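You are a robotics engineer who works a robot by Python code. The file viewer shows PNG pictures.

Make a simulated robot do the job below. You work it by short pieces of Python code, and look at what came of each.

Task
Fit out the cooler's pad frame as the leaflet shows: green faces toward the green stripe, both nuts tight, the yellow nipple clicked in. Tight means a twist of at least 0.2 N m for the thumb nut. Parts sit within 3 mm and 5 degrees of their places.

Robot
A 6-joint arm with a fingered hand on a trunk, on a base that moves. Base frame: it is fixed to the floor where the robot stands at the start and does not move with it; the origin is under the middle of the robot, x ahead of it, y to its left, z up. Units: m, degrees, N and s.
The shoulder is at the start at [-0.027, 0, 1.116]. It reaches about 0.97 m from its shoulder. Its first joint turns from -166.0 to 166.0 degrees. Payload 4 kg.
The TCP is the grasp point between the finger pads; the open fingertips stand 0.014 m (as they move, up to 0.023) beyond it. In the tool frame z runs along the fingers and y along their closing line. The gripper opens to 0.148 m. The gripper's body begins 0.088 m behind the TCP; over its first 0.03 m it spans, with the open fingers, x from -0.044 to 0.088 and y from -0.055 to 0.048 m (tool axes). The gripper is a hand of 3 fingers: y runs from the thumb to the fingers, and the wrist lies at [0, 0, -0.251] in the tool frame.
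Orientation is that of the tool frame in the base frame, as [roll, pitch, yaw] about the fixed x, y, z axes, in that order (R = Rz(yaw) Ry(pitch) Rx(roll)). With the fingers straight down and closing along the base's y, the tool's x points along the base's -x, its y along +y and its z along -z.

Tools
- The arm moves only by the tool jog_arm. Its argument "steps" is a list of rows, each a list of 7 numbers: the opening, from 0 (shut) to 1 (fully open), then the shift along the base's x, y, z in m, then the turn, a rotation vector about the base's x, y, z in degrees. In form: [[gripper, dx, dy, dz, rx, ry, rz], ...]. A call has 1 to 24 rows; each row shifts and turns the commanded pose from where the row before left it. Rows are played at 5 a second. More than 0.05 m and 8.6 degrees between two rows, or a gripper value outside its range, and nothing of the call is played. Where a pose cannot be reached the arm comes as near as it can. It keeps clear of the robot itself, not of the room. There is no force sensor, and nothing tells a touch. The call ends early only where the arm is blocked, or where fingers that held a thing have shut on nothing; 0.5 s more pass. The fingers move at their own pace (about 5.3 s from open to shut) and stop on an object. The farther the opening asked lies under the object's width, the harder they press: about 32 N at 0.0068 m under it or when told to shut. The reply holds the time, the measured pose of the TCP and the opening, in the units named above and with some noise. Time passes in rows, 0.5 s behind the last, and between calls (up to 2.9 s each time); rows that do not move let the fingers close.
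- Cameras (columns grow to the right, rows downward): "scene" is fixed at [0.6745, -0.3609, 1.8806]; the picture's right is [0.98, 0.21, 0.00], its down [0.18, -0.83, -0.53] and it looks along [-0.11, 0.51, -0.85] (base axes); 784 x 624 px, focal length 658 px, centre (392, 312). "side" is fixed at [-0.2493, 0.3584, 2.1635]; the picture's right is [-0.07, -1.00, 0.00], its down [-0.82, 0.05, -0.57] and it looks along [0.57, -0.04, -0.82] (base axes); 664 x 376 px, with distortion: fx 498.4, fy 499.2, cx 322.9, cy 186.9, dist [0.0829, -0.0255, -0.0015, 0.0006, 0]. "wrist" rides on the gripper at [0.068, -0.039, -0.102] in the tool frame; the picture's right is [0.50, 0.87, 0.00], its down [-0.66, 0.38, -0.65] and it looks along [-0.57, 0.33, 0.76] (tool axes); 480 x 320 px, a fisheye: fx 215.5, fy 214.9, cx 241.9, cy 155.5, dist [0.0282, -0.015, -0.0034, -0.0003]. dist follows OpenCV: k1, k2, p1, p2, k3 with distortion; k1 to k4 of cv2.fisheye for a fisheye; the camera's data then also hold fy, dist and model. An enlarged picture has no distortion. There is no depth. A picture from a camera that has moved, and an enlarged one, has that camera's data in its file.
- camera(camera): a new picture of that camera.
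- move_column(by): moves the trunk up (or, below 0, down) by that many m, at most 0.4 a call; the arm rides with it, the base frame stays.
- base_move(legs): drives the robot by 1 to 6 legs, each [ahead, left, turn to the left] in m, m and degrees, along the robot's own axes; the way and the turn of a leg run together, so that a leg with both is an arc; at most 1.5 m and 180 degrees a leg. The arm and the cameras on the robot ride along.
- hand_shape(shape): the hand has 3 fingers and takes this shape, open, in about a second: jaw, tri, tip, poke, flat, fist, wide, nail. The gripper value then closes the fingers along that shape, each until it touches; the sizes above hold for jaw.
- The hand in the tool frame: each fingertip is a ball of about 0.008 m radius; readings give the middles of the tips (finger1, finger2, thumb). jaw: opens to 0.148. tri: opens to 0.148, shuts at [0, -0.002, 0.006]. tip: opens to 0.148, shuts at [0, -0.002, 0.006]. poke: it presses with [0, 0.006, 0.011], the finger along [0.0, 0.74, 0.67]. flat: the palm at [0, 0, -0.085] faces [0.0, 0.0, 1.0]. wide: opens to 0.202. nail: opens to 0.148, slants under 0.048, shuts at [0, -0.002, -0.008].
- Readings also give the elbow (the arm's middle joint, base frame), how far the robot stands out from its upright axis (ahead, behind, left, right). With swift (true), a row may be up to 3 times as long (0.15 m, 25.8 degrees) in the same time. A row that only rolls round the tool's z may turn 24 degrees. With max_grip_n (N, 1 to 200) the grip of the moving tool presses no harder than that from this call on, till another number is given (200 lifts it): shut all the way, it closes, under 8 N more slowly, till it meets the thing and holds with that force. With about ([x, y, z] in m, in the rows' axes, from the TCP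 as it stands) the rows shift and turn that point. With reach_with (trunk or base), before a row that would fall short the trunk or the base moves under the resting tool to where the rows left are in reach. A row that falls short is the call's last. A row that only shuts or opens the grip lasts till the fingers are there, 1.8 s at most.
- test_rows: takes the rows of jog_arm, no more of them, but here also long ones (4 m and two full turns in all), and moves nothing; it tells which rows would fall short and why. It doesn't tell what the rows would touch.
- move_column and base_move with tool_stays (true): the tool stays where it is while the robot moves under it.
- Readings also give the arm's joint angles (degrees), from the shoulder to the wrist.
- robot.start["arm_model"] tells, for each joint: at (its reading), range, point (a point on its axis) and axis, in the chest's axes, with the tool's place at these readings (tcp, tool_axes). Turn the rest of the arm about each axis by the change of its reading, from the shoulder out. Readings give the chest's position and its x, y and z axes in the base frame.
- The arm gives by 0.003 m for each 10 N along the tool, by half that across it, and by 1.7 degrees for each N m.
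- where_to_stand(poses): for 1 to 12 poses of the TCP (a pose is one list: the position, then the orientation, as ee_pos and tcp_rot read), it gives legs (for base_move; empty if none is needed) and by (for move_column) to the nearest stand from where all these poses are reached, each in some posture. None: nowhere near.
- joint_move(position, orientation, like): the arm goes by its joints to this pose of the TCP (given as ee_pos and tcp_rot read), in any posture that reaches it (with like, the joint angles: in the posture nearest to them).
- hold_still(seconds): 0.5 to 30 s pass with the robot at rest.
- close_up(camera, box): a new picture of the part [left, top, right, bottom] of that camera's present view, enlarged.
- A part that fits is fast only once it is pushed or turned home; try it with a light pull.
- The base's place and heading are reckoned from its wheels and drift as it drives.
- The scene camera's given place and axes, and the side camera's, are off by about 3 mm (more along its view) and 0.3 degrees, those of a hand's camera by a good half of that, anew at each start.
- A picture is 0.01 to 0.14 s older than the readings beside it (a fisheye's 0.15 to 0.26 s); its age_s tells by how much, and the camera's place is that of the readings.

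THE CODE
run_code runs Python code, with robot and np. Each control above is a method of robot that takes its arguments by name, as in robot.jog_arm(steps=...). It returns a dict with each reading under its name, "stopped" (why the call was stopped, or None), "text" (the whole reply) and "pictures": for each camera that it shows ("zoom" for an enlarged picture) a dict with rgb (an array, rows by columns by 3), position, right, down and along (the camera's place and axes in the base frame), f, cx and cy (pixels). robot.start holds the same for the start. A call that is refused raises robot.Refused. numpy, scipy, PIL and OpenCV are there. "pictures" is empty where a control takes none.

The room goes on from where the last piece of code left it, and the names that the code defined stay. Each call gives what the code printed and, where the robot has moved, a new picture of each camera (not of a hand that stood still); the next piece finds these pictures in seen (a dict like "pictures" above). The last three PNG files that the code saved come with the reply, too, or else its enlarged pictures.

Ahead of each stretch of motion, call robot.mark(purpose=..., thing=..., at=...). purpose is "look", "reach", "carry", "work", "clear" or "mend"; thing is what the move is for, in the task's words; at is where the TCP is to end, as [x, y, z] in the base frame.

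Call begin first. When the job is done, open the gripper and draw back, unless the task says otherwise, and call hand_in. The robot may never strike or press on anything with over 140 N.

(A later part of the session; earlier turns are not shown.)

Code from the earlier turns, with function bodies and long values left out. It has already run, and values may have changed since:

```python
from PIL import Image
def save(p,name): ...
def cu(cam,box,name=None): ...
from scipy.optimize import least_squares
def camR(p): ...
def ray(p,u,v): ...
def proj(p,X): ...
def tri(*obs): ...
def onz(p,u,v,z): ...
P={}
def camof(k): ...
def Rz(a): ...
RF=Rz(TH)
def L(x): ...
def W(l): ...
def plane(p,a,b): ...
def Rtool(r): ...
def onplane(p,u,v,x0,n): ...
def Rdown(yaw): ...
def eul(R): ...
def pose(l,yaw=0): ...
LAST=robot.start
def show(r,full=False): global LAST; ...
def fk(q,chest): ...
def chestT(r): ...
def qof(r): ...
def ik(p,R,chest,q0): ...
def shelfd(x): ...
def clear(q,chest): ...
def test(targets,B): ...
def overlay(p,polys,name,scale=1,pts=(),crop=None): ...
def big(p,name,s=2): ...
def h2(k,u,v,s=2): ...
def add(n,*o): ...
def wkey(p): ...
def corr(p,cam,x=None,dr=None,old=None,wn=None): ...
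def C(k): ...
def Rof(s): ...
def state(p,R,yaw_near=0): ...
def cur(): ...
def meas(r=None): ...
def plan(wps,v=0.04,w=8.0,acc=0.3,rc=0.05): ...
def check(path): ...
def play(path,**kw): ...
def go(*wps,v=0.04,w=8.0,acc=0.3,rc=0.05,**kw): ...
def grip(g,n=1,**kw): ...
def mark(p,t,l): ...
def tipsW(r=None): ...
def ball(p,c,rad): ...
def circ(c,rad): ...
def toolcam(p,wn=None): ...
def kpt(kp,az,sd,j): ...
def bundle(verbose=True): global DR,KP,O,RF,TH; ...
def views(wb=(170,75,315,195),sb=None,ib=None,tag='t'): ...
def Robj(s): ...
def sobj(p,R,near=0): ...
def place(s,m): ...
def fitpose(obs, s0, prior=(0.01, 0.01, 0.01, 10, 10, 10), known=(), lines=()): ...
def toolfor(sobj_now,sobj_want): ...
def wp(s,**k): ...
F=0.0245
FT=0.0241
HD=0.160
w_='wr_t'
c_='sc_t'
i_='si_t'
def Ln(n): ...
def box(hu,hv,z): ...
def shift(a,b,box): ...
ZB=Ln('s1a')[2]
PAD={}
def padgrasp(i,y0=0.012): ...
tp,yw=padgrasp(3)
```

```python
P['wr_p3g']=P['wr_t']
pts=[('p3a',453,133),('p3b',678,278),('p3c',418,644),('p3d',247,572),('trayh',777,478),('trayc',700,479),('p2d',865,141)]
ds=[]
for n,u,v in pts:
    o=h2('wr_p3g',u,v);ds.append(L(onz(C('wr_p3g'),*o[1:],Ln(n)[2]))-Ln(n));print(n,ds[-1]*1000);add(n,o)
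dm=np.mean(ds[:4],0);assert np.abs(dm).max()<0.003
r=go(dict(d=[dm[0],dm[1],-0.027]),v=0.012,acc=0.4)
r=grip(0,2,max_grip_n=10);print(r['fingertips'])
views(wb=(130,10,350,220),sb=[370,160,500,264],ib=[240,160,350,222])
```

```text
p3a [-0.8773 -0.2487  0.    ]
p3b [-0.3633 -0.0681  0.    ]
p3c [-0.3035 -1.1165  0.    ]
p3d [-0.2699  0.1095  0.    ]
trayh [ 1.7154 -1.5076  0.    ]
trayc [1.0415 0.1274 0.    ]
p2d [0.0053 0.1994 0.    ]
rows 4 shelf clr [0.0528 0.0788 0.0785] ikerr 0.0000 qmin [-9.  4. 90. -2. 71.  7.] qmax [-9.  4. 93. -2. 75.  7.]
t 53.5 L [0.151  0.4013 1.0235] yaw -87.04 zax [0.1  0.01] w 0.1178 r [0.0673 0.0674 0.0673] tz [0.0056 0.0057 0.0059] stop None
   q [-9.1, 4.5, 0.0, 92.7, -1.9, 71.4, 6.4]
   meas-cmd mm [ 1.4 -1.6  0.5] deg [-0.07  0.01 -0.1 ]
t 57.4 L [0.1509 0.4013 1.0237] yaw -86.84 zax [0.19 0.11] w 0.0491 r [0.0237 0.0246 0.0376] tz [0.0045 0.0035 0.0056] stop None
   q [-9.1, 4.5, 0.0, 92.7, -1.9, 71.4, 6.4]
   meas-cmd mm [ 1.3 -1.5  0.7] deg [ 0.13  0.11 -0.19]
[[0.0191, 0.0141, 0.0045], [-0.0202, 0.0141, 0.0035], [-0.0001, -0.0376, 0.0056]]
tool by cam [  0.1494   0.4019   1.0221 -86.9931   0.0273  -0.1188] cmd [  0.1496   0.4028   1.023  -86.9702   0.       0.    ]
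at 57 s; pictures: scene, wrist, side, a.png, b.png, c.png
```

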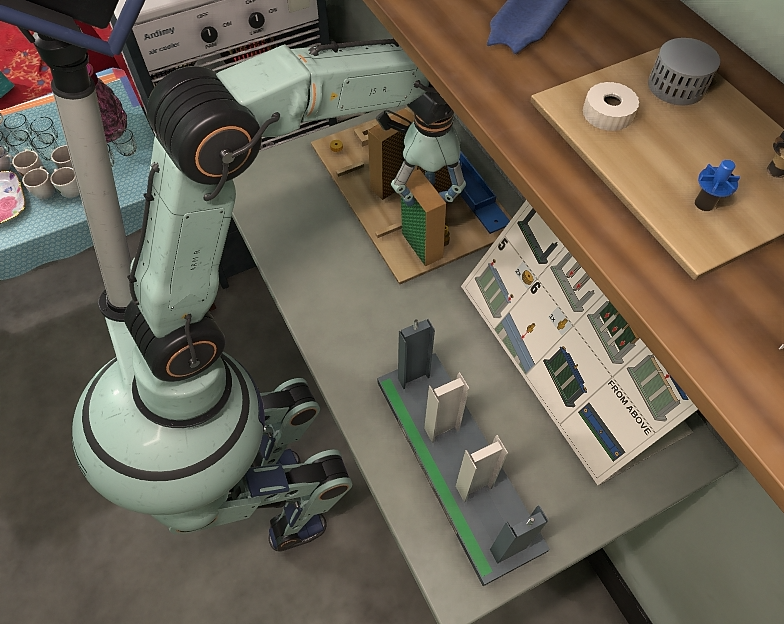

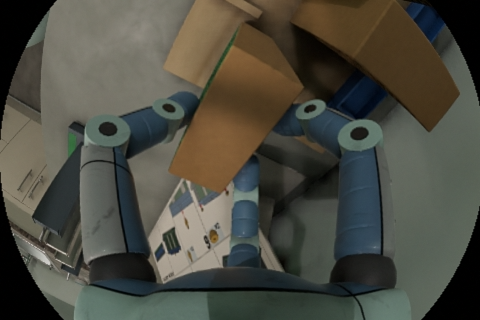

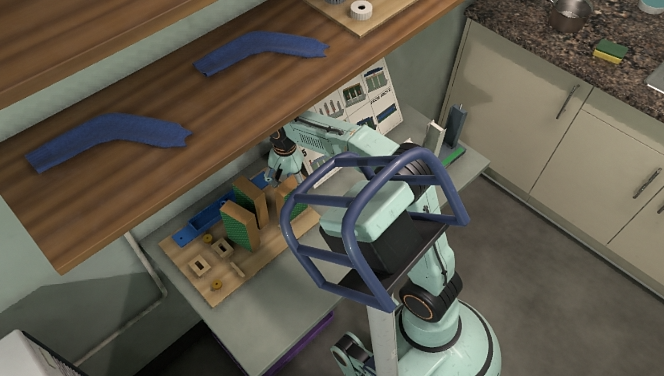

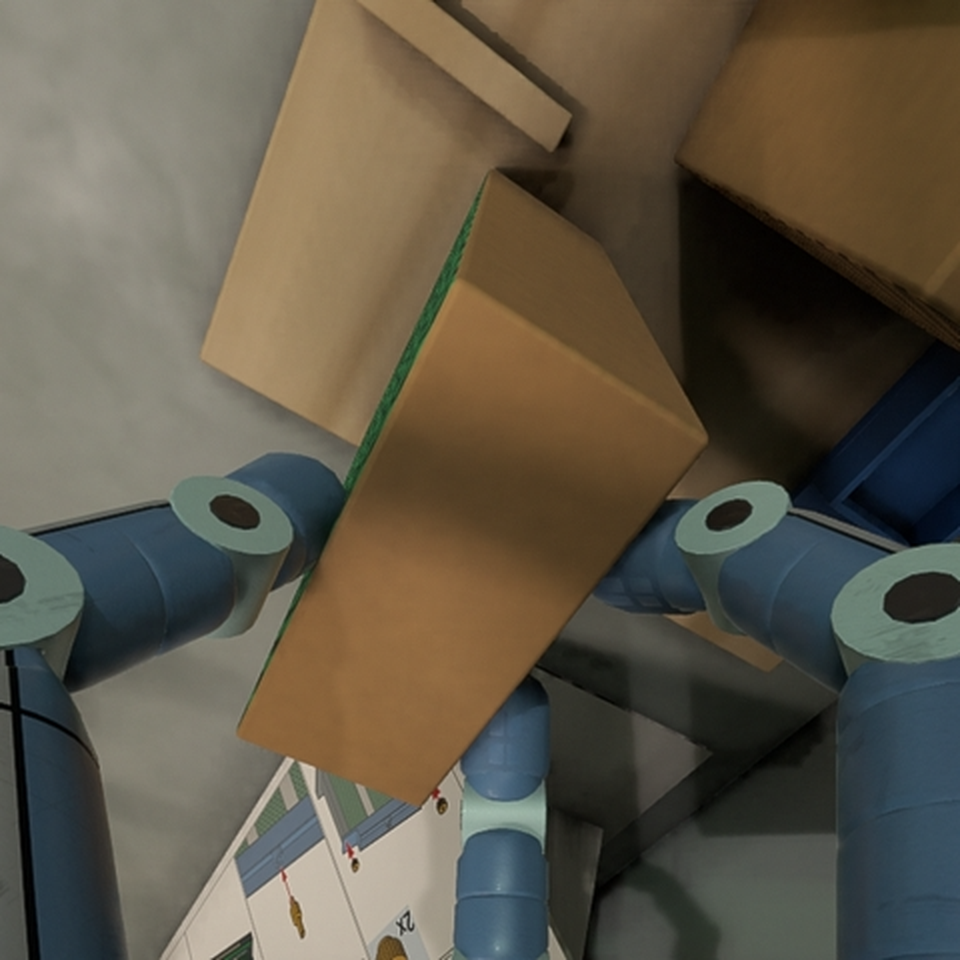

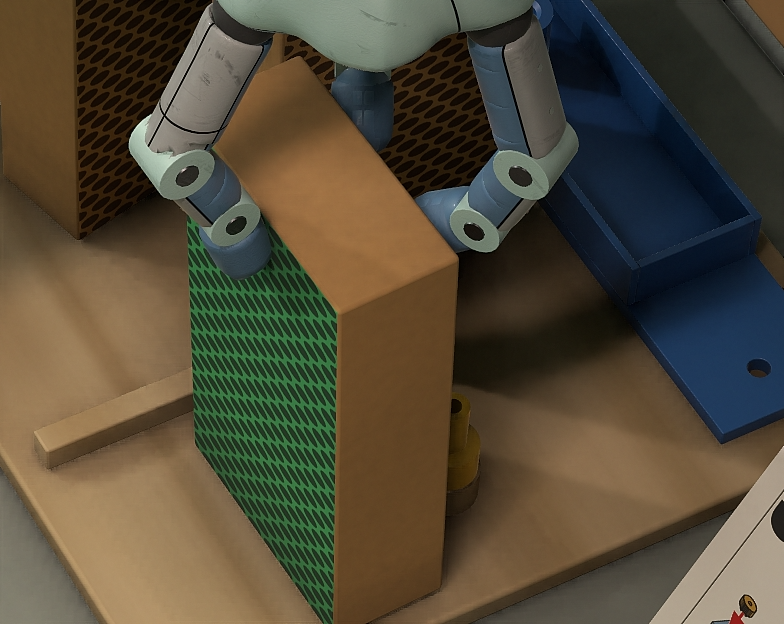

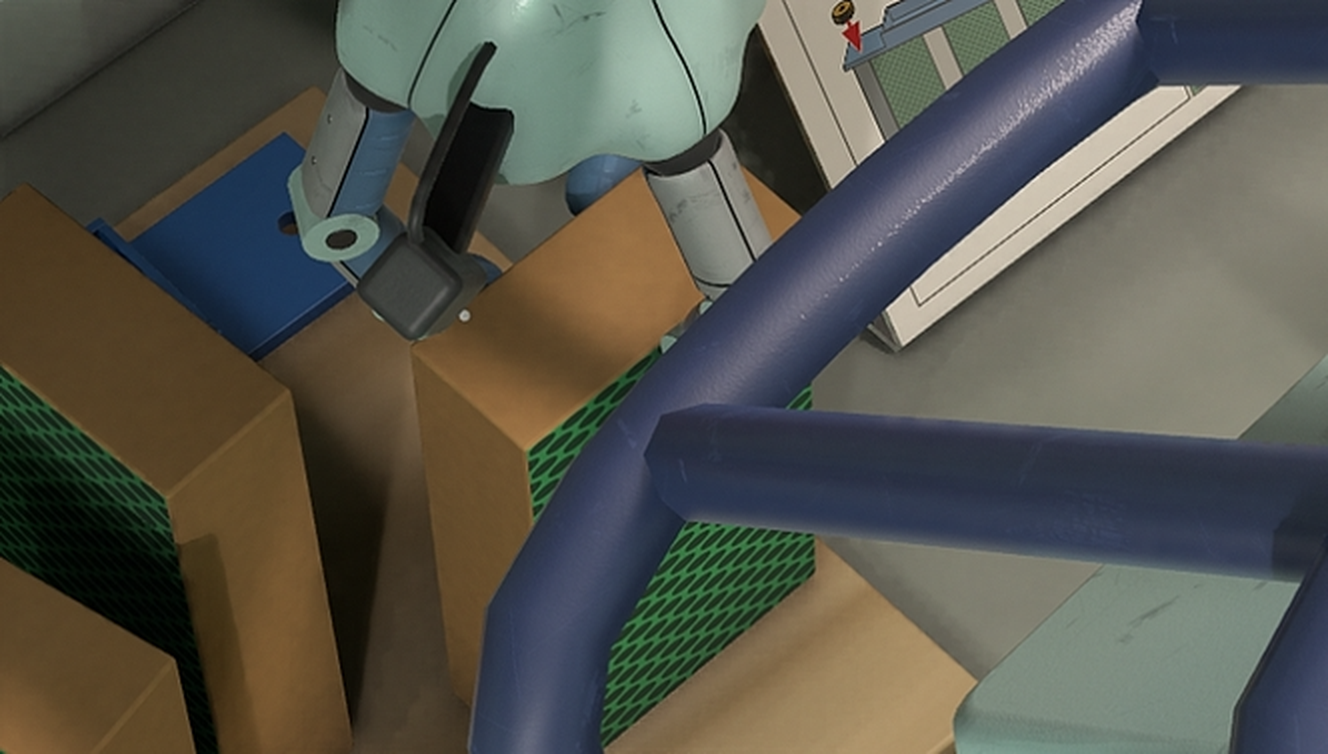

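```python
PA,PB,PH=0.0196,0.0446,0.1578
mark('carry','first pad',[0.012,0.104,1.033])
sP=fitpose([((-PA,PB,PH),h2(w_,459,278)),((PA,PB,PH),h2(w_,709,438)),((PA,-PB,PH),h2(w_,421,807)),((-PA,-PB,PH),h2(w_,236,735)),((-PA,PB,0),h2(w_,492,168)),((PA,PB,0),h2(w_,598,241)),
((-PA,-PB,PH),(c_,339,315)),((PA,-PB,PH),(c_,458,261)),((PA,PB,PH),(c_,300,56)),((-PA,PB,0),(c_,195,445)),((PA,-PB,0),(c_,441,592)),((-PA,PB,PH),h2(i_,527,452))],[0.142,0.4015,0.869,3,0,0])
t=toolfor(sP,[-0.0005,0.105,1.039+0.012,0,0,0]);print(t)
path=plan([dict(d=[-0.003,0,0.025]),dict(l=[0.0,0.35,1.06]),dict(l=[-0.062,0.24,1.19],yaw=t[3],a=t[4],b=t[5]),dict(l=[-0.045,t[1],1.222]),dict(l=[t[0],t[1],1.222]),wp(t)],v=0.035,acc=0.25,rc=[0.015,0.06,0.05,0.03,0.015]);print(np.round(path[:,:3],3));check(path)
```

```text
pose [ 0.143   0.4005  0.8694  3.0499 -0.4657 -1.8602] sd [0.0002 0.0003 0.0003 0.1244 0.0833 0.0829] 
 wn [ 1.2114 -0.3816  0.0655] [-0.0318 -0.106  -0.0594] 
 res [ 0.1 -0.7  0.7  0.7 -0.4 -0.7 -0.2 -0.3 -1.2 -0.5  1.   2.3 -0.2  0.1  1.1 -0.6  0.5  1.7 -0.9  0.6 -0.7 -2.2  0.2  0.2]
[  0.0112   0.1055   1.2043 -90.0201   0.564    1.8328]
[[ 0.149  0.403  1.031]
 [ 0.142  0.401  1.046]
 [ 0.119  0.393  1.05 ]
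 [ 0.087  0.381  1.053]
 [ 0.055  0.37   1.056]
 [ 0.024  0.356  1.062]
 [-0.001  0.338  1.077]
 [-0.018  0.318  1.098]
 [-0.03   0.297  1.122]
 [-0.041  0.277  1.146]
 [-0.052  0.255  1.17 ]
 [-0.057  0.227  1.189]
 [-0.056  0.195  1.201]
 [-0.052  0.162  1.208]
 [-0.048  0.13   1.216]
 [-0.026  0.106  1.222]
 [-0.001  0.105  1.222]
 [ 0.011  0.105  1.213]
 [ 0.011  0.105  1.204]]
rows 19 shelf clr [0.0534 0.069  0.0514] ikerr 0.0000 qmin [ -9. -25.  73.  -2.  73. -47.] qmax [ 49.   4. 113.   8. 104.   7.]
at 57 s; pictures: none, as the robot has not moved
```

```python
r=play(path);print(r['fingertips'])
views(wb=(150,0,330,200),sb=[380,300,510,404])
P['sc_u']=cu('scene',[385,220,515,324],'c.png')
```

```text
t 61.6 L [0.0113 0.1038 1.2029] yaw -90.03 zax [-1.9  0.4] w 0.0474 r [0.0227 0.0218 0.0376] tz [0.0031 0.0031 0.0056] stop None
   q [43.5, -2.1, 0.0, 74.6, 7.1, 100.8, -41.9]
   meas-cmd mm [ 0.1 -1.7 -1.4] deg [-0.02 -0.16  0.07]
[[0.0179, 0.0139, 0.0031], [-0.0165, 0.0142, 0.0031], [-0.0001, -0.0376, 0.0056]]
tool by cam [  0.0114   0.102    1.2038 -90.0786   0.4302   1.7295] cmd [  0.0112   0.1055   1.2043 -90.0201   0.564    1.8328]
at 62 s; pictures: scene, wrist, side, a.png, b.png, c.png
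```

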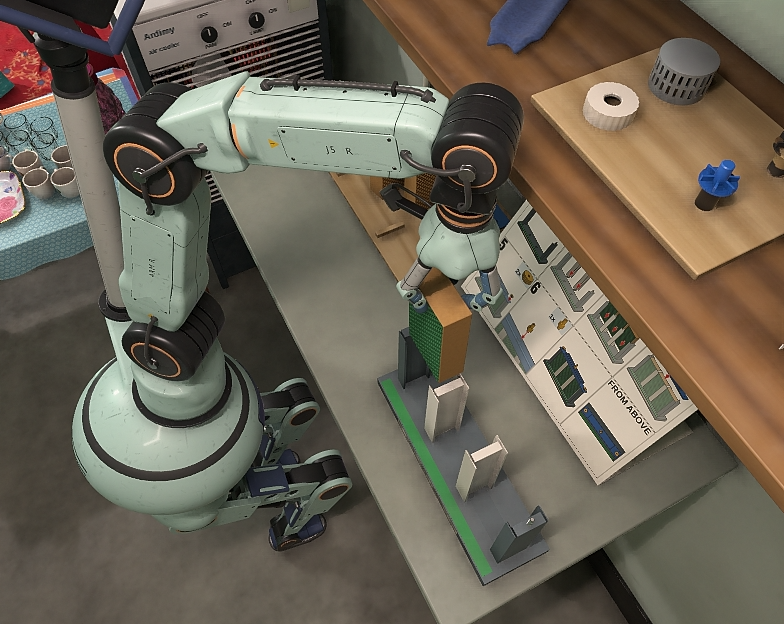

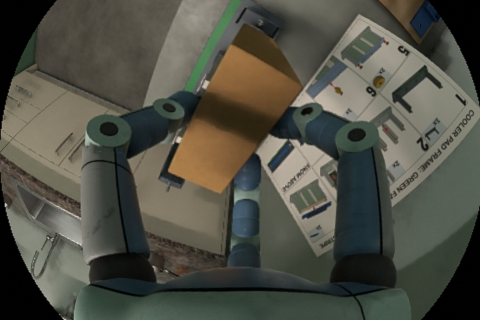

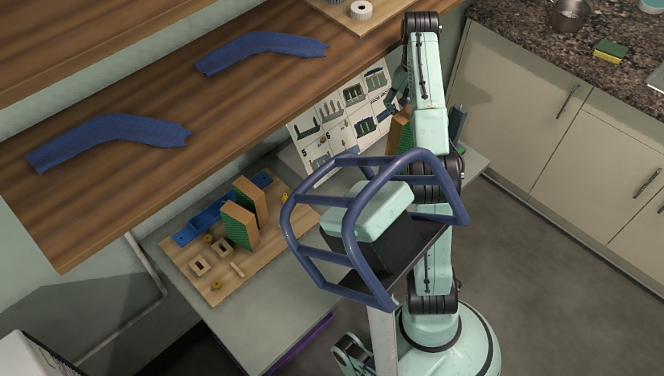

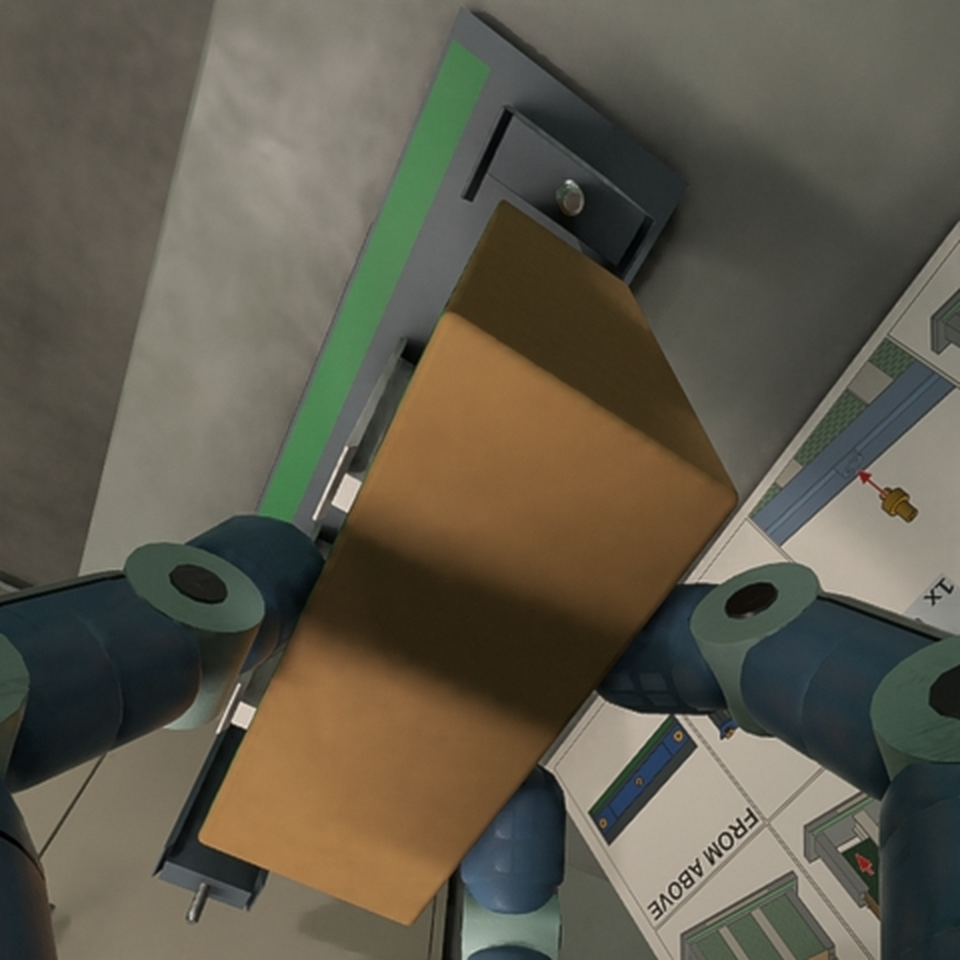

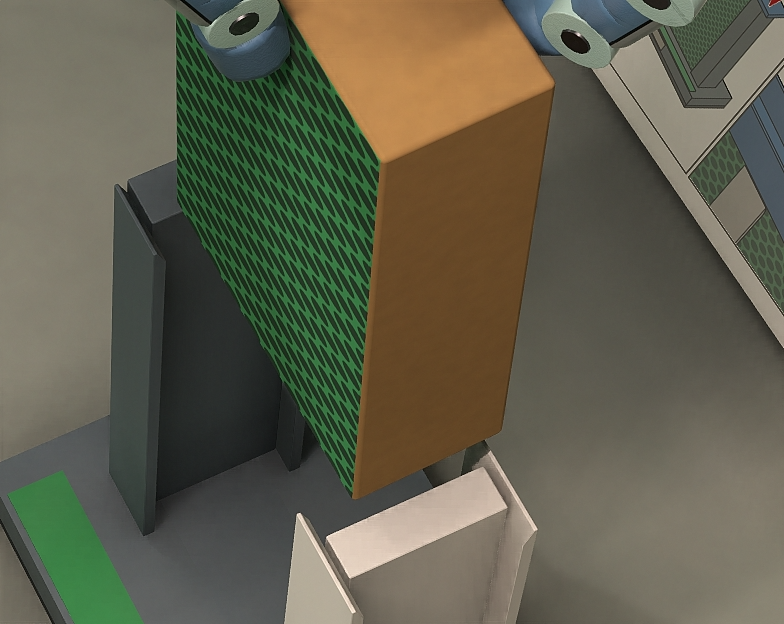

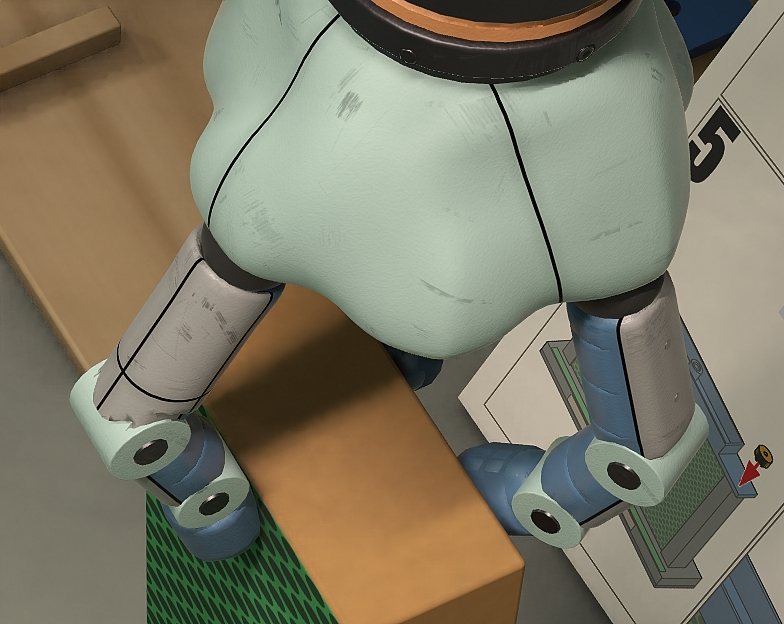

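```python
ZT=1.039
kn=[(Ln('bNL'),h2(w_,461,8)),(Ln('bFL'),h2(w_,688,187)),(Ln('stripeL'),h2(w_,490,66)),(Ln('stud1'),h2(w_,572,200)),((-0.021,0.1502,ZT),h2(w_,487,173)),(Ln('stud2'),h2(w_,191,921))]
sP=fitpose([((-PA,PB,PH),h2(w_,448,311)),((PA,PB,PH),h2(w_,740,497)),((PA,-PB,PH),h2(w_,410,926)),((-PA,-PB,PH),h2(w_,197,840)),((-PA,PB,0),h2(w_,502,198)),((PA,PB,0),h2(w_,628,285)),
((-PA,-PB,PH),(c_,382,164)),((PA,-PB,PH),(c_,554,84)),((-PA,-PB,0),(c_,354,499)),((PA,-PB,0),(c_,501,431)),((-PA,PB,0),(c_,177,202))],[0,0.104,1.05,0,0,0],known=kn)
print('div1 web',[L(onz(C(c_),*px,ZB+0.1597)) for px in [(326,537),(482,467),(507,508),(350,579)]])
```

```text
pose [ 0.0045  0.1037  1.0512  0.7079 -0.0295 -1.6035] sd [0.0002 0.0002 0.0004 0.1211 0.0684 0.075 ] 
 wn [0.9961 0.6711 0.0252] [0.1017 0.0128 0.0618] 
 res [-1.  -0.3 -0.6  0.3  0.1 -0.9  0.8 -0.5 -0.5  0.5 -0.2  1.  -0.4 -1.2  1.   0.2 -0.7  1.5  0.4 -0.6 -0.3 -1.9 -0.1 -2.   0.6 -1.6  0.   0.8  1.2
  0.8  0.5  0.3 -0.2  1.9]
div1 web [array([-0.0211,  0.0583,  1.0378]), array([0.0204, 0.0584, 1.0378]), array([0.0206, 0.0465, 1.0378]), array([-0.021 ,  0.0465,  1.0378])]
at 62 s; pictures: none, as the robot has not moved
```

```python
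from scipy.ndimage import map_coordinates, gaussian_filter
def edgefit(k,edges,s0,prior,rng=(10,4,2.5),name=None,verbose=True):
    ks=[k] if isinstance(k,str) else k; ed={ks[0]:edges} if isinstance(k,str) else edges
    Q={k:C(k) for k in ks};IM={k:gaussian_filter(P[k]['rgb'].astype(float),(0.7,0.7,0)) for k in ks};s=np.array(s0,float);s0=s.copy()
    for R_ in rng:
        ob=[]
        for k in ks:
          for m1,m2 in ed[k]:
            a,b=proj(Q[k],place(s,[m1,m2]));d=b-a;n=np.array([-d[1],d[0]])/np.linalg.norm(d);off=np.arange(-R_-1,R_+1.01,0.25)
            for t0 in (0.08,0.37,0.66):
                ts=np.linspace(t0,t0+0.26,30);pts=a+ts[:,None,None]*d+off[None,:,None]*n
                H,Wd=IM[k].shape[:2]
                if pts.min()<1 or pts[...,0].max()>Wd-2 or pts[...,1].max()>H-2: continue
                pr=np.stack([map_coordinates(IM[k][...,c],[pts[...,1],pts[...,0]],order=1).mean(0) for c in range(3)],1)
                g=np.linalg.norm(pr[8:]-pr[:-8],axis=1);j=g.argmax()
                if g[j]>4: ob.append((k,m1,m2,a+(t0+0.13)*d+off[4+j]*n))
        def res(x):
            r=[]
            for k,m1,m2,pt in ob:
                a,b=proj(Q[k],place(x,[m1,m2]));d=(b-a)/np.linalg.norm(b-a);r.append(d[0]*(pt[1]-a[1])-d[1]*(pt[0]-a[0]))
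            return np.concatenate([r,(x-s0)/prior])
        o=least_squares(res,s,x_scale=[.001]*3+[.3]*3,loss='soft_l1');s=o.x
    rms=np.median(np.abs(o.fun[:-6]))
    if verbose: print('edgefit',s,'n',len(ob),'med %.2f max %.1f'%(rms,np.abs(o.fun[:-6]).max()))
    if name: overlay(Q[ks[0]],[(place(s,[a,b]),'red') for a,b in ed[ks[0]]],name)
    return s,rms
A_,B_=0.02,0.045
PE=[((-A_,-B_,0),(A_,-B_,0)),((A_,-PB,0),(A_,-PB,PH)),((-A_,-B_,0),(-A_,B_,0)),((-A_,PB,0),(-A_,PB,0.11)),((-A_,-PB,PH),(A_,-PB,PH))]
PRI=(.005,.005,.0004,1,0.5,2)
s1,_=edgefit('sc_t',PE,sP,PRI)
P['sc_t']=cu('scene',[380,300,510,404]);s2,_=edgefit('sc_t',PE,sP,PRI,name='a.png')
a=cu('wrist',[290,20,470,260]);Image.fromarray(a['rgb']).rotate(-125,Image.BICUBIC,expand=True).resize((1300,1300),Image.LANCZOS).save('b.png')
```

```text
edgefit [ 0.0056  0.1042  1.0511  0.6928  0.224  -2.3281] n 14 med 0.54 max 2.2
edgefit [ 0.0056  0.1042  1.0511  0.6532  0.2222 -2.3115] n 14 med 0.46 max 2.4
at 62 s; pictures: a.png, b.png
```

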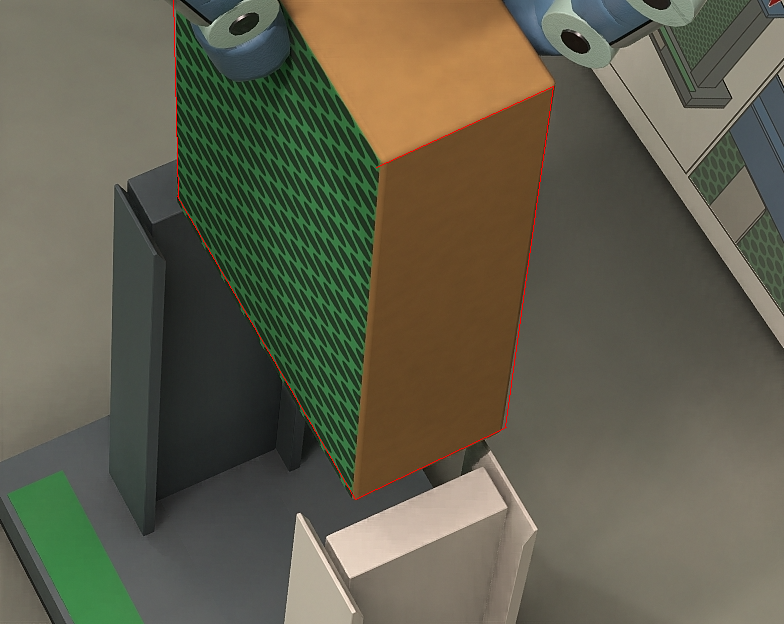

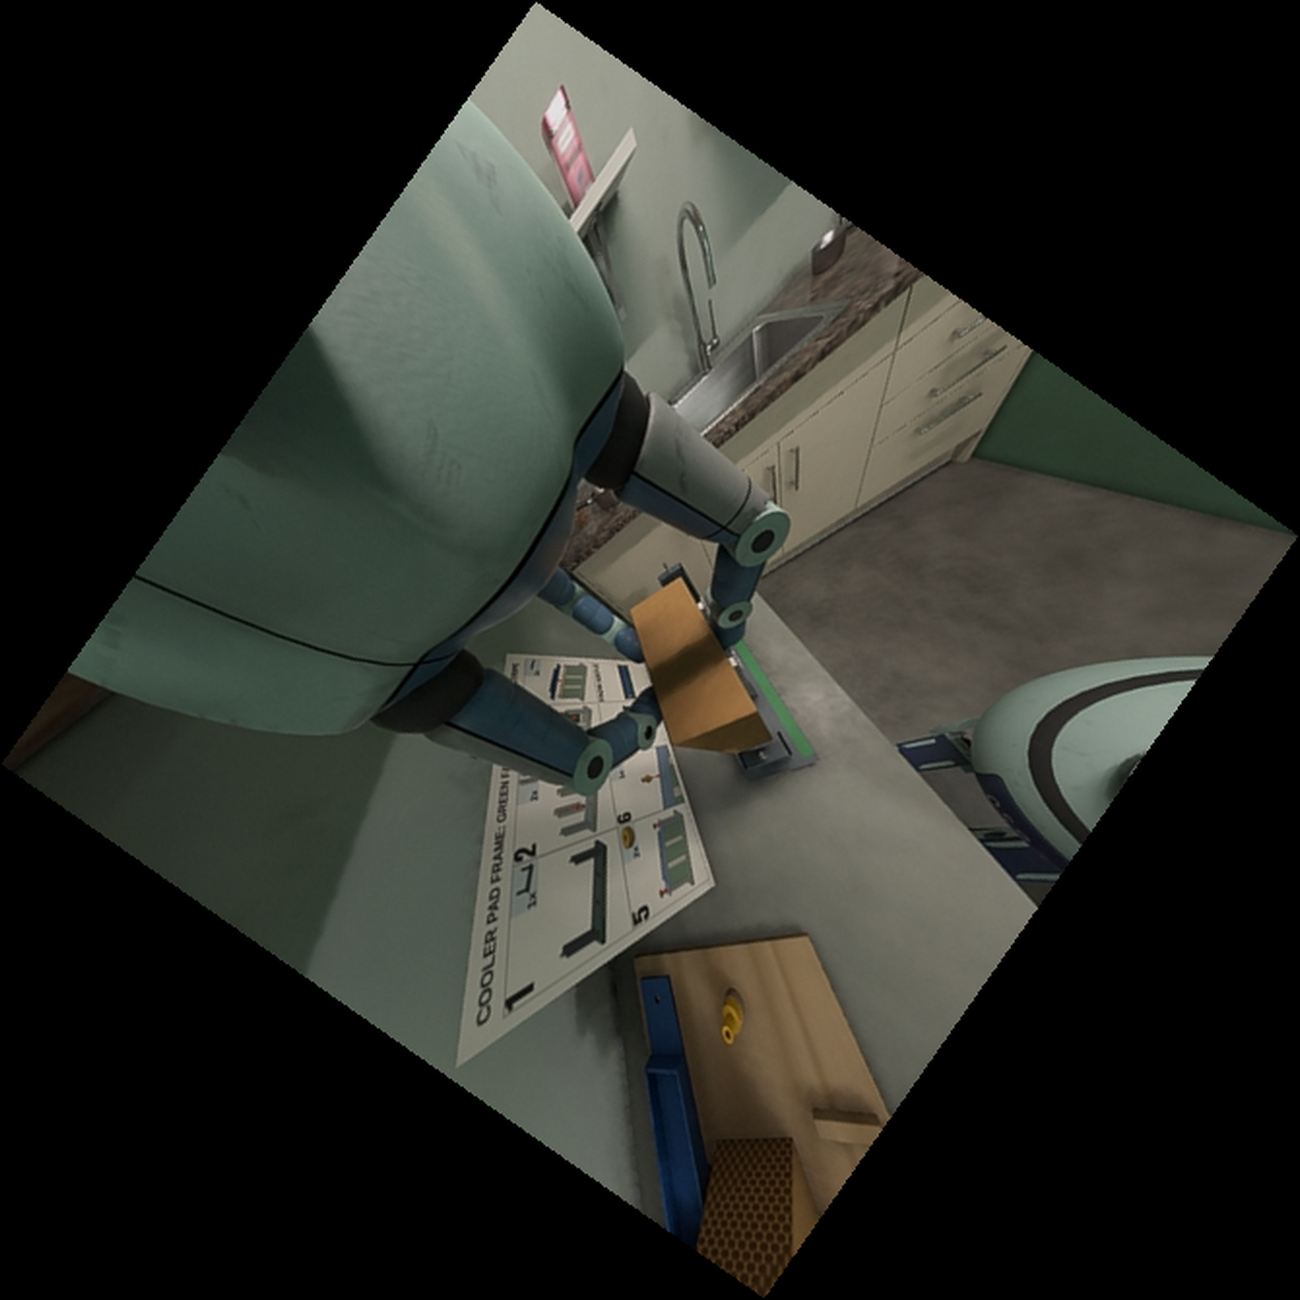

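```python
print(LAST['text'])
tc,R,e,j4,w=fk(qof(LAST),chestT(LAST));w=np.array(LAST['ee_pos'])-0.251*Rtool(LAST)[:,2]
x,y,h=LAST['robot x, y, heading'];print('wrist L',L(w),'ahead of robot',(w-[x,y,0])@Rz(h)[:,0])
for a,b in [((515,232),(357,179)),((410,110),(187,283)),((513,244),(357,192))]:
    xx,ee=tri((C('sc_shelf'),*a),(C('si_sh2'),*b));print(L(xx),ee)
for z in [1.40,1.397]:
  print('top',z,[L(onz(C(k),*px,z))[:2] for k,px in [('si_sh2',(290,376)),('si_sh2',(663,126)),('sc_shelf',(135,0)),('sc_shelf',(668,623))]])
for z in [1.38,1.375]:
  print('low',z,[L(onz(C(k),*px,z))[:2] for k,px in [('si_sh2',(350,376)),('si_sh2',(663,151)),('sc_shelf',(110,0)),('sc_shelf',(642,623))]])
ax=(j4-w)/np.linalg.norm(j4-w);sd=np.cross(-Rtool(LAST)[:,2],ax);sd/=np.linalg.norm(sd);up=np.cross(ax,sd)
polys=[([w+sd*s+0.035*(np.cos(a)*ax+np.sin(a)*up) for a in np.linspace(0,6.29,40)],'yellow') for s in (-0.035,0.035)]
P['sc_u']=cu('scene',[400,70,590,250]);overlay(C('sc_u'),polys,'a.png')
P['si_u']=cu('side',[370,0,480,70]);overlay(C('si_u'),polys,'b.png',2)
P['wr_sh']=cu('wrist',[290,20,470,260]);big(P['wr_sh'],'c.png')
print('sd',sd@RF)
```

```text
time: 61.6
ee_pos: [0.646, 0.0857, 1.2029]
tcp_rot: [-178.1, -0.4, 127.8]
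grip_width: 0.0474
shape: jaw
fingertips: [[0.0179, 0.0139, 0.0031], [-0.0165, 0.0142, 0.0031], [-0.0001, -0.0376, 0.0056]]
joint angles: [43.5, -2.1, 0.0, 74.6, 7.1, 100.8, -41.9]
elbow: [0.3201, 0.1064, 1.3638]
joints allow a turn about the tool's z of: [210.0, -130.0]
trunk travel left (down, up): [-0.147, 0.17]
robot x, y, heading: [0.2661, 0.087, 37.5]
stands out: [0.363, 0.316, 0.33, 0.294]
chest position: [0.2153, 0.0472, 1.0033]
chest axes: [[0.776, 0.5991, -0.1972], [-0.6111, 0.7915, 0.0], [0.1561, 0.1205, 0.9804]]
wrist L [0.0197 0.102  1.4538] ahead of robot 0.3089345497352046
[0.1311 0.1705 1.4071] [0.0005 0.0005]
[0.1364 0.2704 1.4006] [0.0002 0.0002]
[0.131  0.1704 1.4003] [0.0001 0.0001]
top 1.4 [array([0.063 , 0.2767]), array([0.0695, 0.03  ]), array([0.0555, 0.406 ]), array([ 0.0728, -0.0315])]
top 1.397 [array([0.0653, 0.2744]), array([0.0718, 0.0267]), array([0.0574, 0.4102]), array([ 0.0748, -0.03  ])]
low 1.38 [array([0.0607, 0.2414]), array([0.0724, 0.0221]), array([0.0562, 0.4398]), array([ 0.0769, -0.0172])]
low 1.375 [array([0.0644, 0.2374]), array([0.0762, 0.0167]), array([0.0592, 0.4469]), array([ 0.0801, -0.0147])]
sd [-0.67   -0.7421  0.017 ]
at 62 s; pictures: a.png, b.png, c.png
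```

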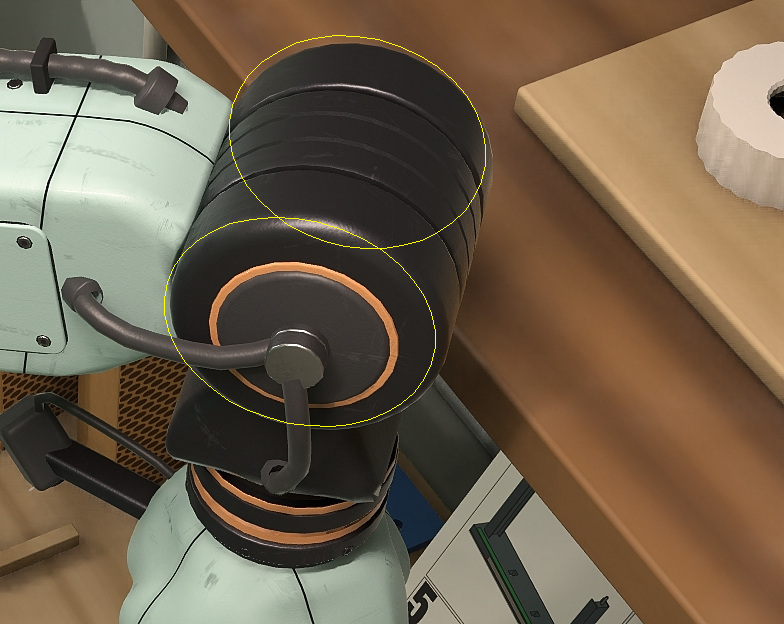

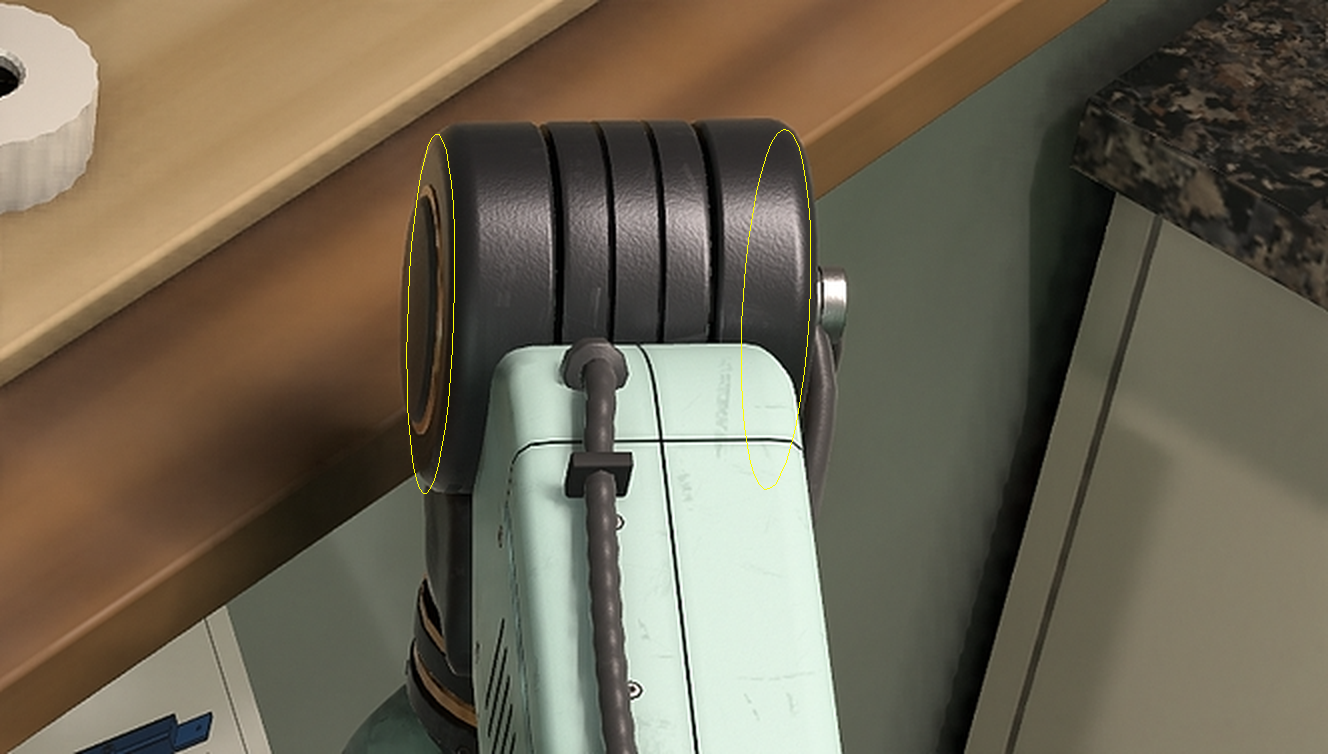

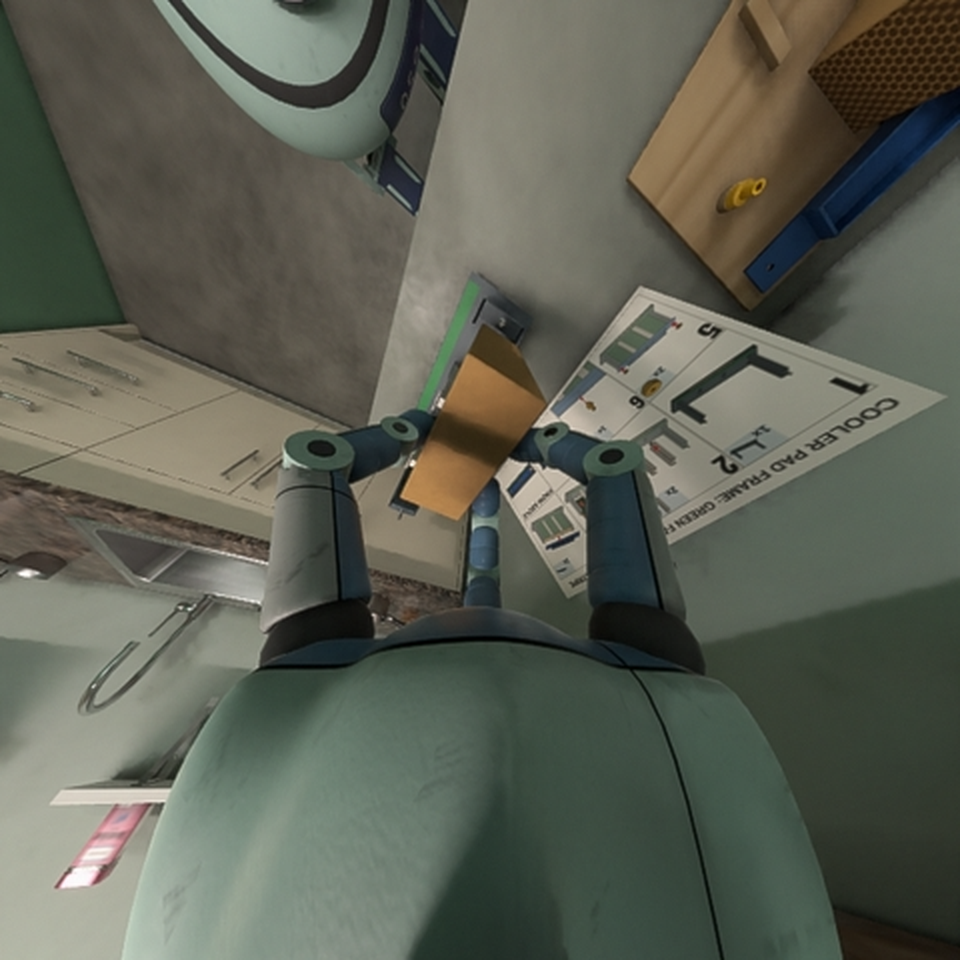

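```python
PE=[((-PA,-PB,0),(PA,-PB,0)),((PA,-PB,0),(PA,-PB,PH)),((-PA,-PB,0),(-PA,-PB,PH)),((-PA,-PB,PH),(PA,-PB,PH)),((PA,-PB,PH),(PA,-0.025,PH))]
s1,_=edgefit('sc_t',PE,sP,(.005,.005,.0003,1,0.5,2));PBIAS=s1-sP;print(PBIAS)
want=np.array([0.001,0.1043,ZT+0.007,0,0,-4.6])
t=toolfor(sP,want);print(t)
r=go(wp(t),v=0.005,w=1.2,acc=0.5,max_grip_n=5);print(r['fingertips'])
views(wb=(150,0,330,200),sb=[375,300,505,404])
s2,_=edgefit('sc_t',PE,want,(.005,.005,.0003,1,0.5,2),rng=(22,8,3),name='c.png')
```

```text
edgefit [ 0.0045  0.1036  1.0512  0.0543  0.0341 -1.3932] n 15 med 0.49 max 1.5
[-0.0001 -0.      0.     -0.6535  0.0636  0.2104]
[ -0.0003   0.1059   1.1993 -90.7099   0.6358  -1.1711]
rows 4 shelf clr [0.0855 0.0749 0.055 ] ikerr 0.0000 qmin [ 44.  -6.  76.   7.  97. -44.] qmax [ 46.  -3.  80.  10. 100. -42.]
t 62.9 L [0.0023 0.1023 1.1986] yaw -90.55 zax [1.01 0.59] w 0.0488 r [0.0235 0.0239 0.0378] tz [0.0036 0.0038 0.006 ] stop None
   q [46.0, -5.1, 0.0, 79.3, 9.4, 97.4, -43.8]
   meas-cmd mm [ 2.7 -3.6 -0.7] deg [ 0.16 -0.05  0.17]
[[0.0192, 0.0135, 0.0036], [-0.0195, 0.0139, 0.0038], [0.0001, -0.0378, 0.006]]
tool by cam [  0.0013   0.103    1.1989 -90.4816   0.5122  -0.9575] cmd [ -0.0003   0.1059   1.1993 -90.7099   0.6358  -1.1711]
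edgefit [-0.0032  0.0997  1.046  -0.8917 -1.3455 -2.7031] n 15 med 0.29 max 1.4
at 63 s; pictures: scene, wrist, side, a.png, b.png, c.png
```

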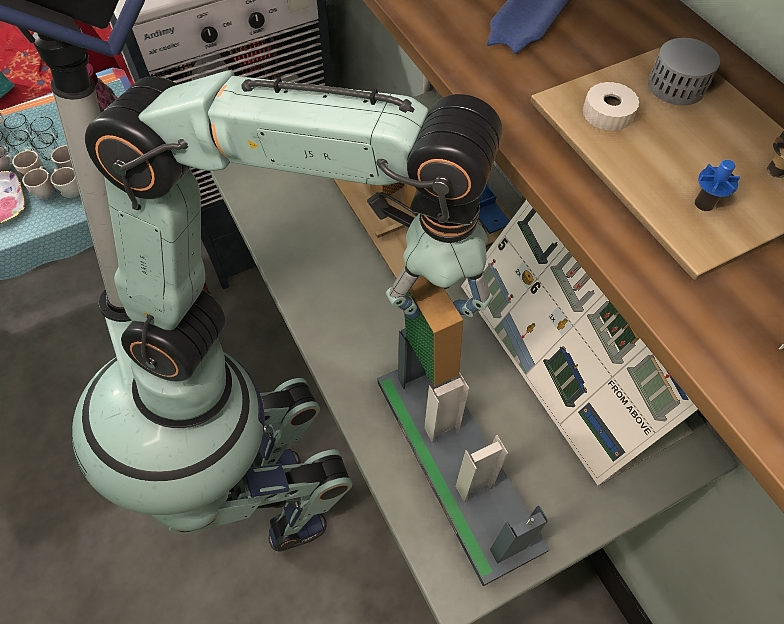

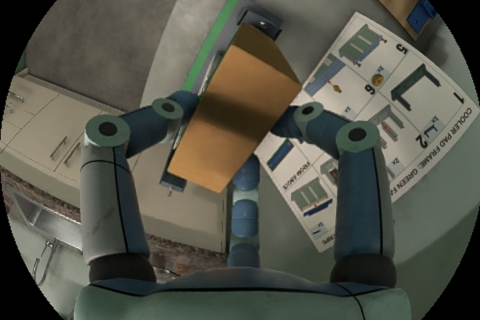

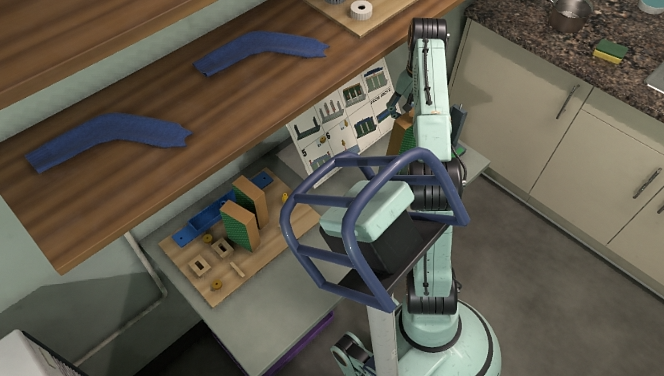

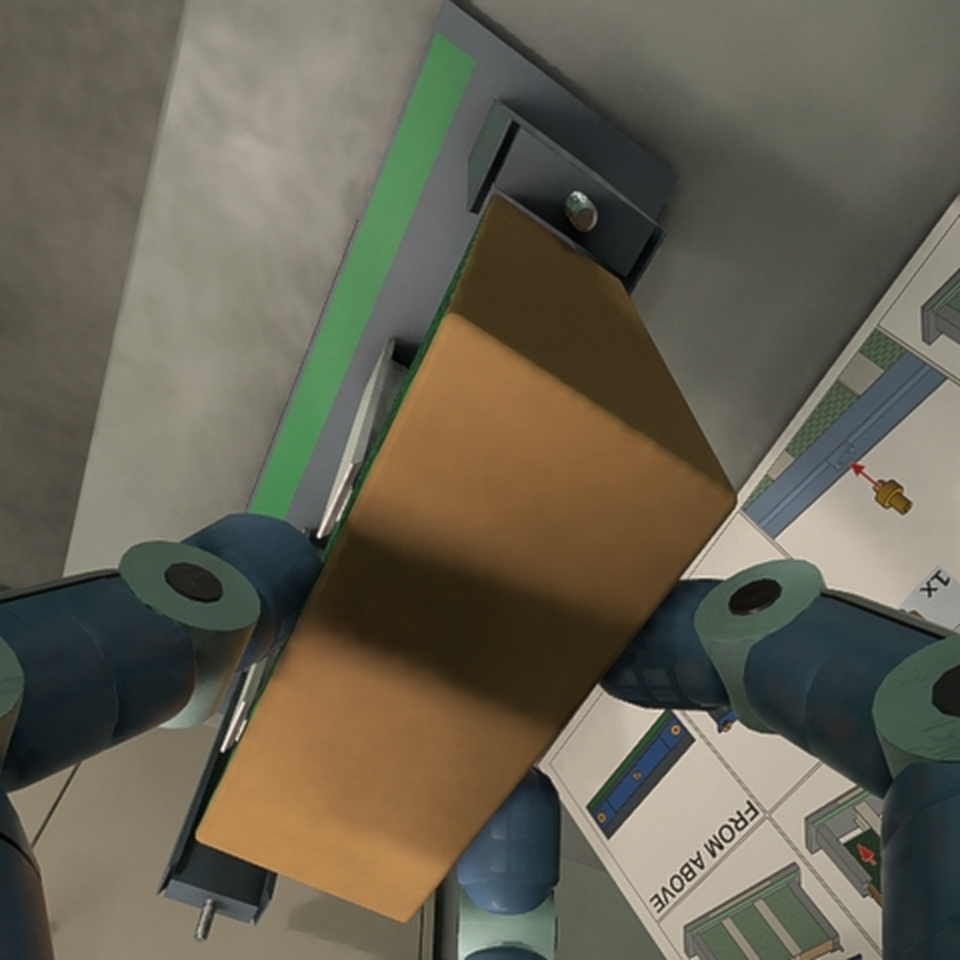

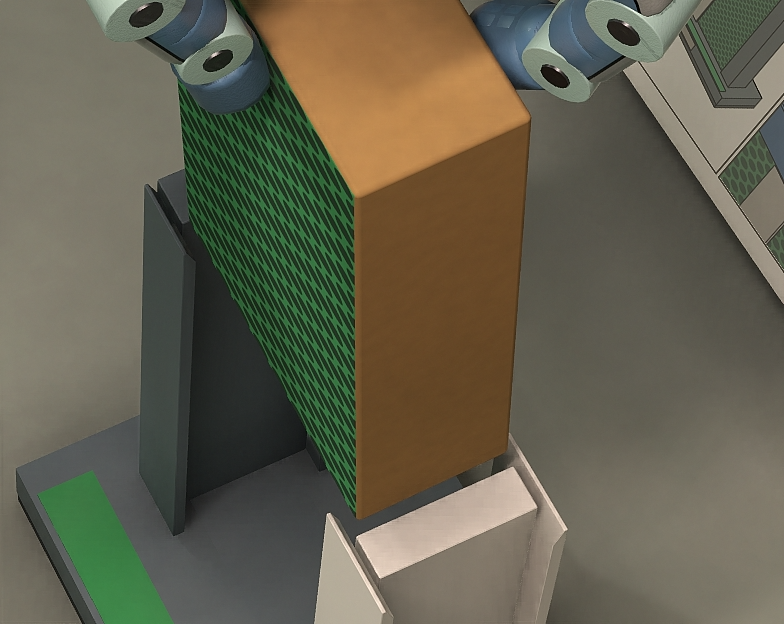

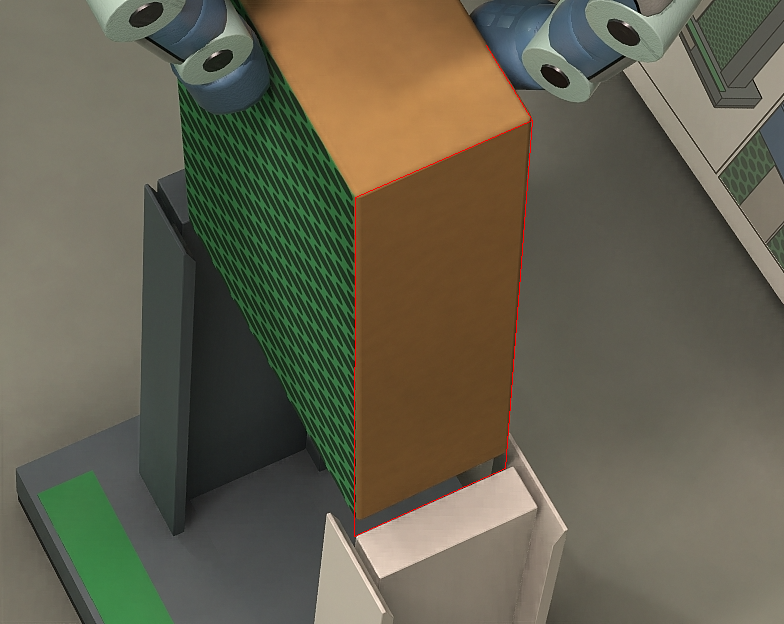

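```python
kn=[(Ln('bFL'),h2(w_,679,177)),(Ln('stripeL'),h2(w_,475,59)),(Ln('stud1'),h2(w_,587,216)),((-0.021,0.1502,ZT),h2(w_,494,183)),(Ln('stud2'),h2(w_,201,937))]
sP=fitpose([((-PA,PB,PH),h2(w_,451,312)),((PA,PB,PH),h2(w_,738,500)),((PA,-PB,PH),h2(w_,405,923)),((-PA,-PB,PH),h2(w_,193,837)),((-PA,PB,0),h2(w_,496,192)),((PA,PB,0),h2(w_,621,279)),
((-PA,-PB,PH),(c_,358,198)),((PA,-PB,PH),(c_,531,119)),((-PA,-PB,0),(c_,358,520)),((PA,-PB,0),(c_,507.5,452))],want,known=kn)
print(LAST['stands out'])
```

```text
pose [-0.0007  0.104   1.0455 -0.3638 -0.0284 -3.5203] sd [0.0002 0.0002 0.0004 0.1385 0.0769 0.077 ] 
 wn [ 1.1634  0.2824 -0.2999] [ 0.0204 -0.0865  0.018 ] 
 res [-1.2 -0.2  0.  -0.   0.7 -0.7  0.9  0.1 -0.5  0.7  0.2  2.1 -1.2  0.3  1.2  0.2 -1.   0.  -1.1 -1.7  0.5 -0.8  0.8  0.1 -0.5 -1.3  0.  -0.1 -0.8
  0.7]
[0.341, 0.316, 0.33, 0.294]
at 63 s; pictures: none, as the robot has not moved
```

```python
r=go(dict(d=[0.0005,0.0003,-0.004],yaw=cur()[3]+0.3),dict(d=[0.0012,0,-0.016]),v=0.004,acc=0.5,rc=0.002);print(r['fingertips'],r['stands out'])
views(wb=(150,0,330,200),sb=[375,310,505,414])
```

```text
rows 7 shelf clr [0.0926 0.0778 0.0715] ikerr 0.0000 qmin [ 46.  -6.  80.   9.  94. -44.] qmax [ 46.  -6.  84.  10.  97. -44.]
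t 64.5 L [0.0044 0.1049 1.1806] yaw -90.55 zax [1.01 0.59] w 0.0477 r [0.0235 0.0237 0.0373] tz [0.0036 0.0048 0.0055] stop None
   q [45.4, -5.8, 0.0, 83.2, 9.2, 94.2, -43.7]
   meas-cmd mm [ 3.  -1.3  1.3] deg [-0.14 -0.05  0.17]
[[0.0192, 0.0135, 0.0036], [-0.0183, 0.0151, 0.0048], [-0.0001, -0.0373, 0.0055]] [0.342, 0.316, 0.33, 0.293]
tool by cam [  0.0033   0.1038   1.18   -90.568    0.5642  -0.9541] cmd [  0.0014   0.1062   1.1793 -90.4099   0.6358  -1.1711]
at 65 s; pictures: scene, wrist, side, a.png, b.png
```

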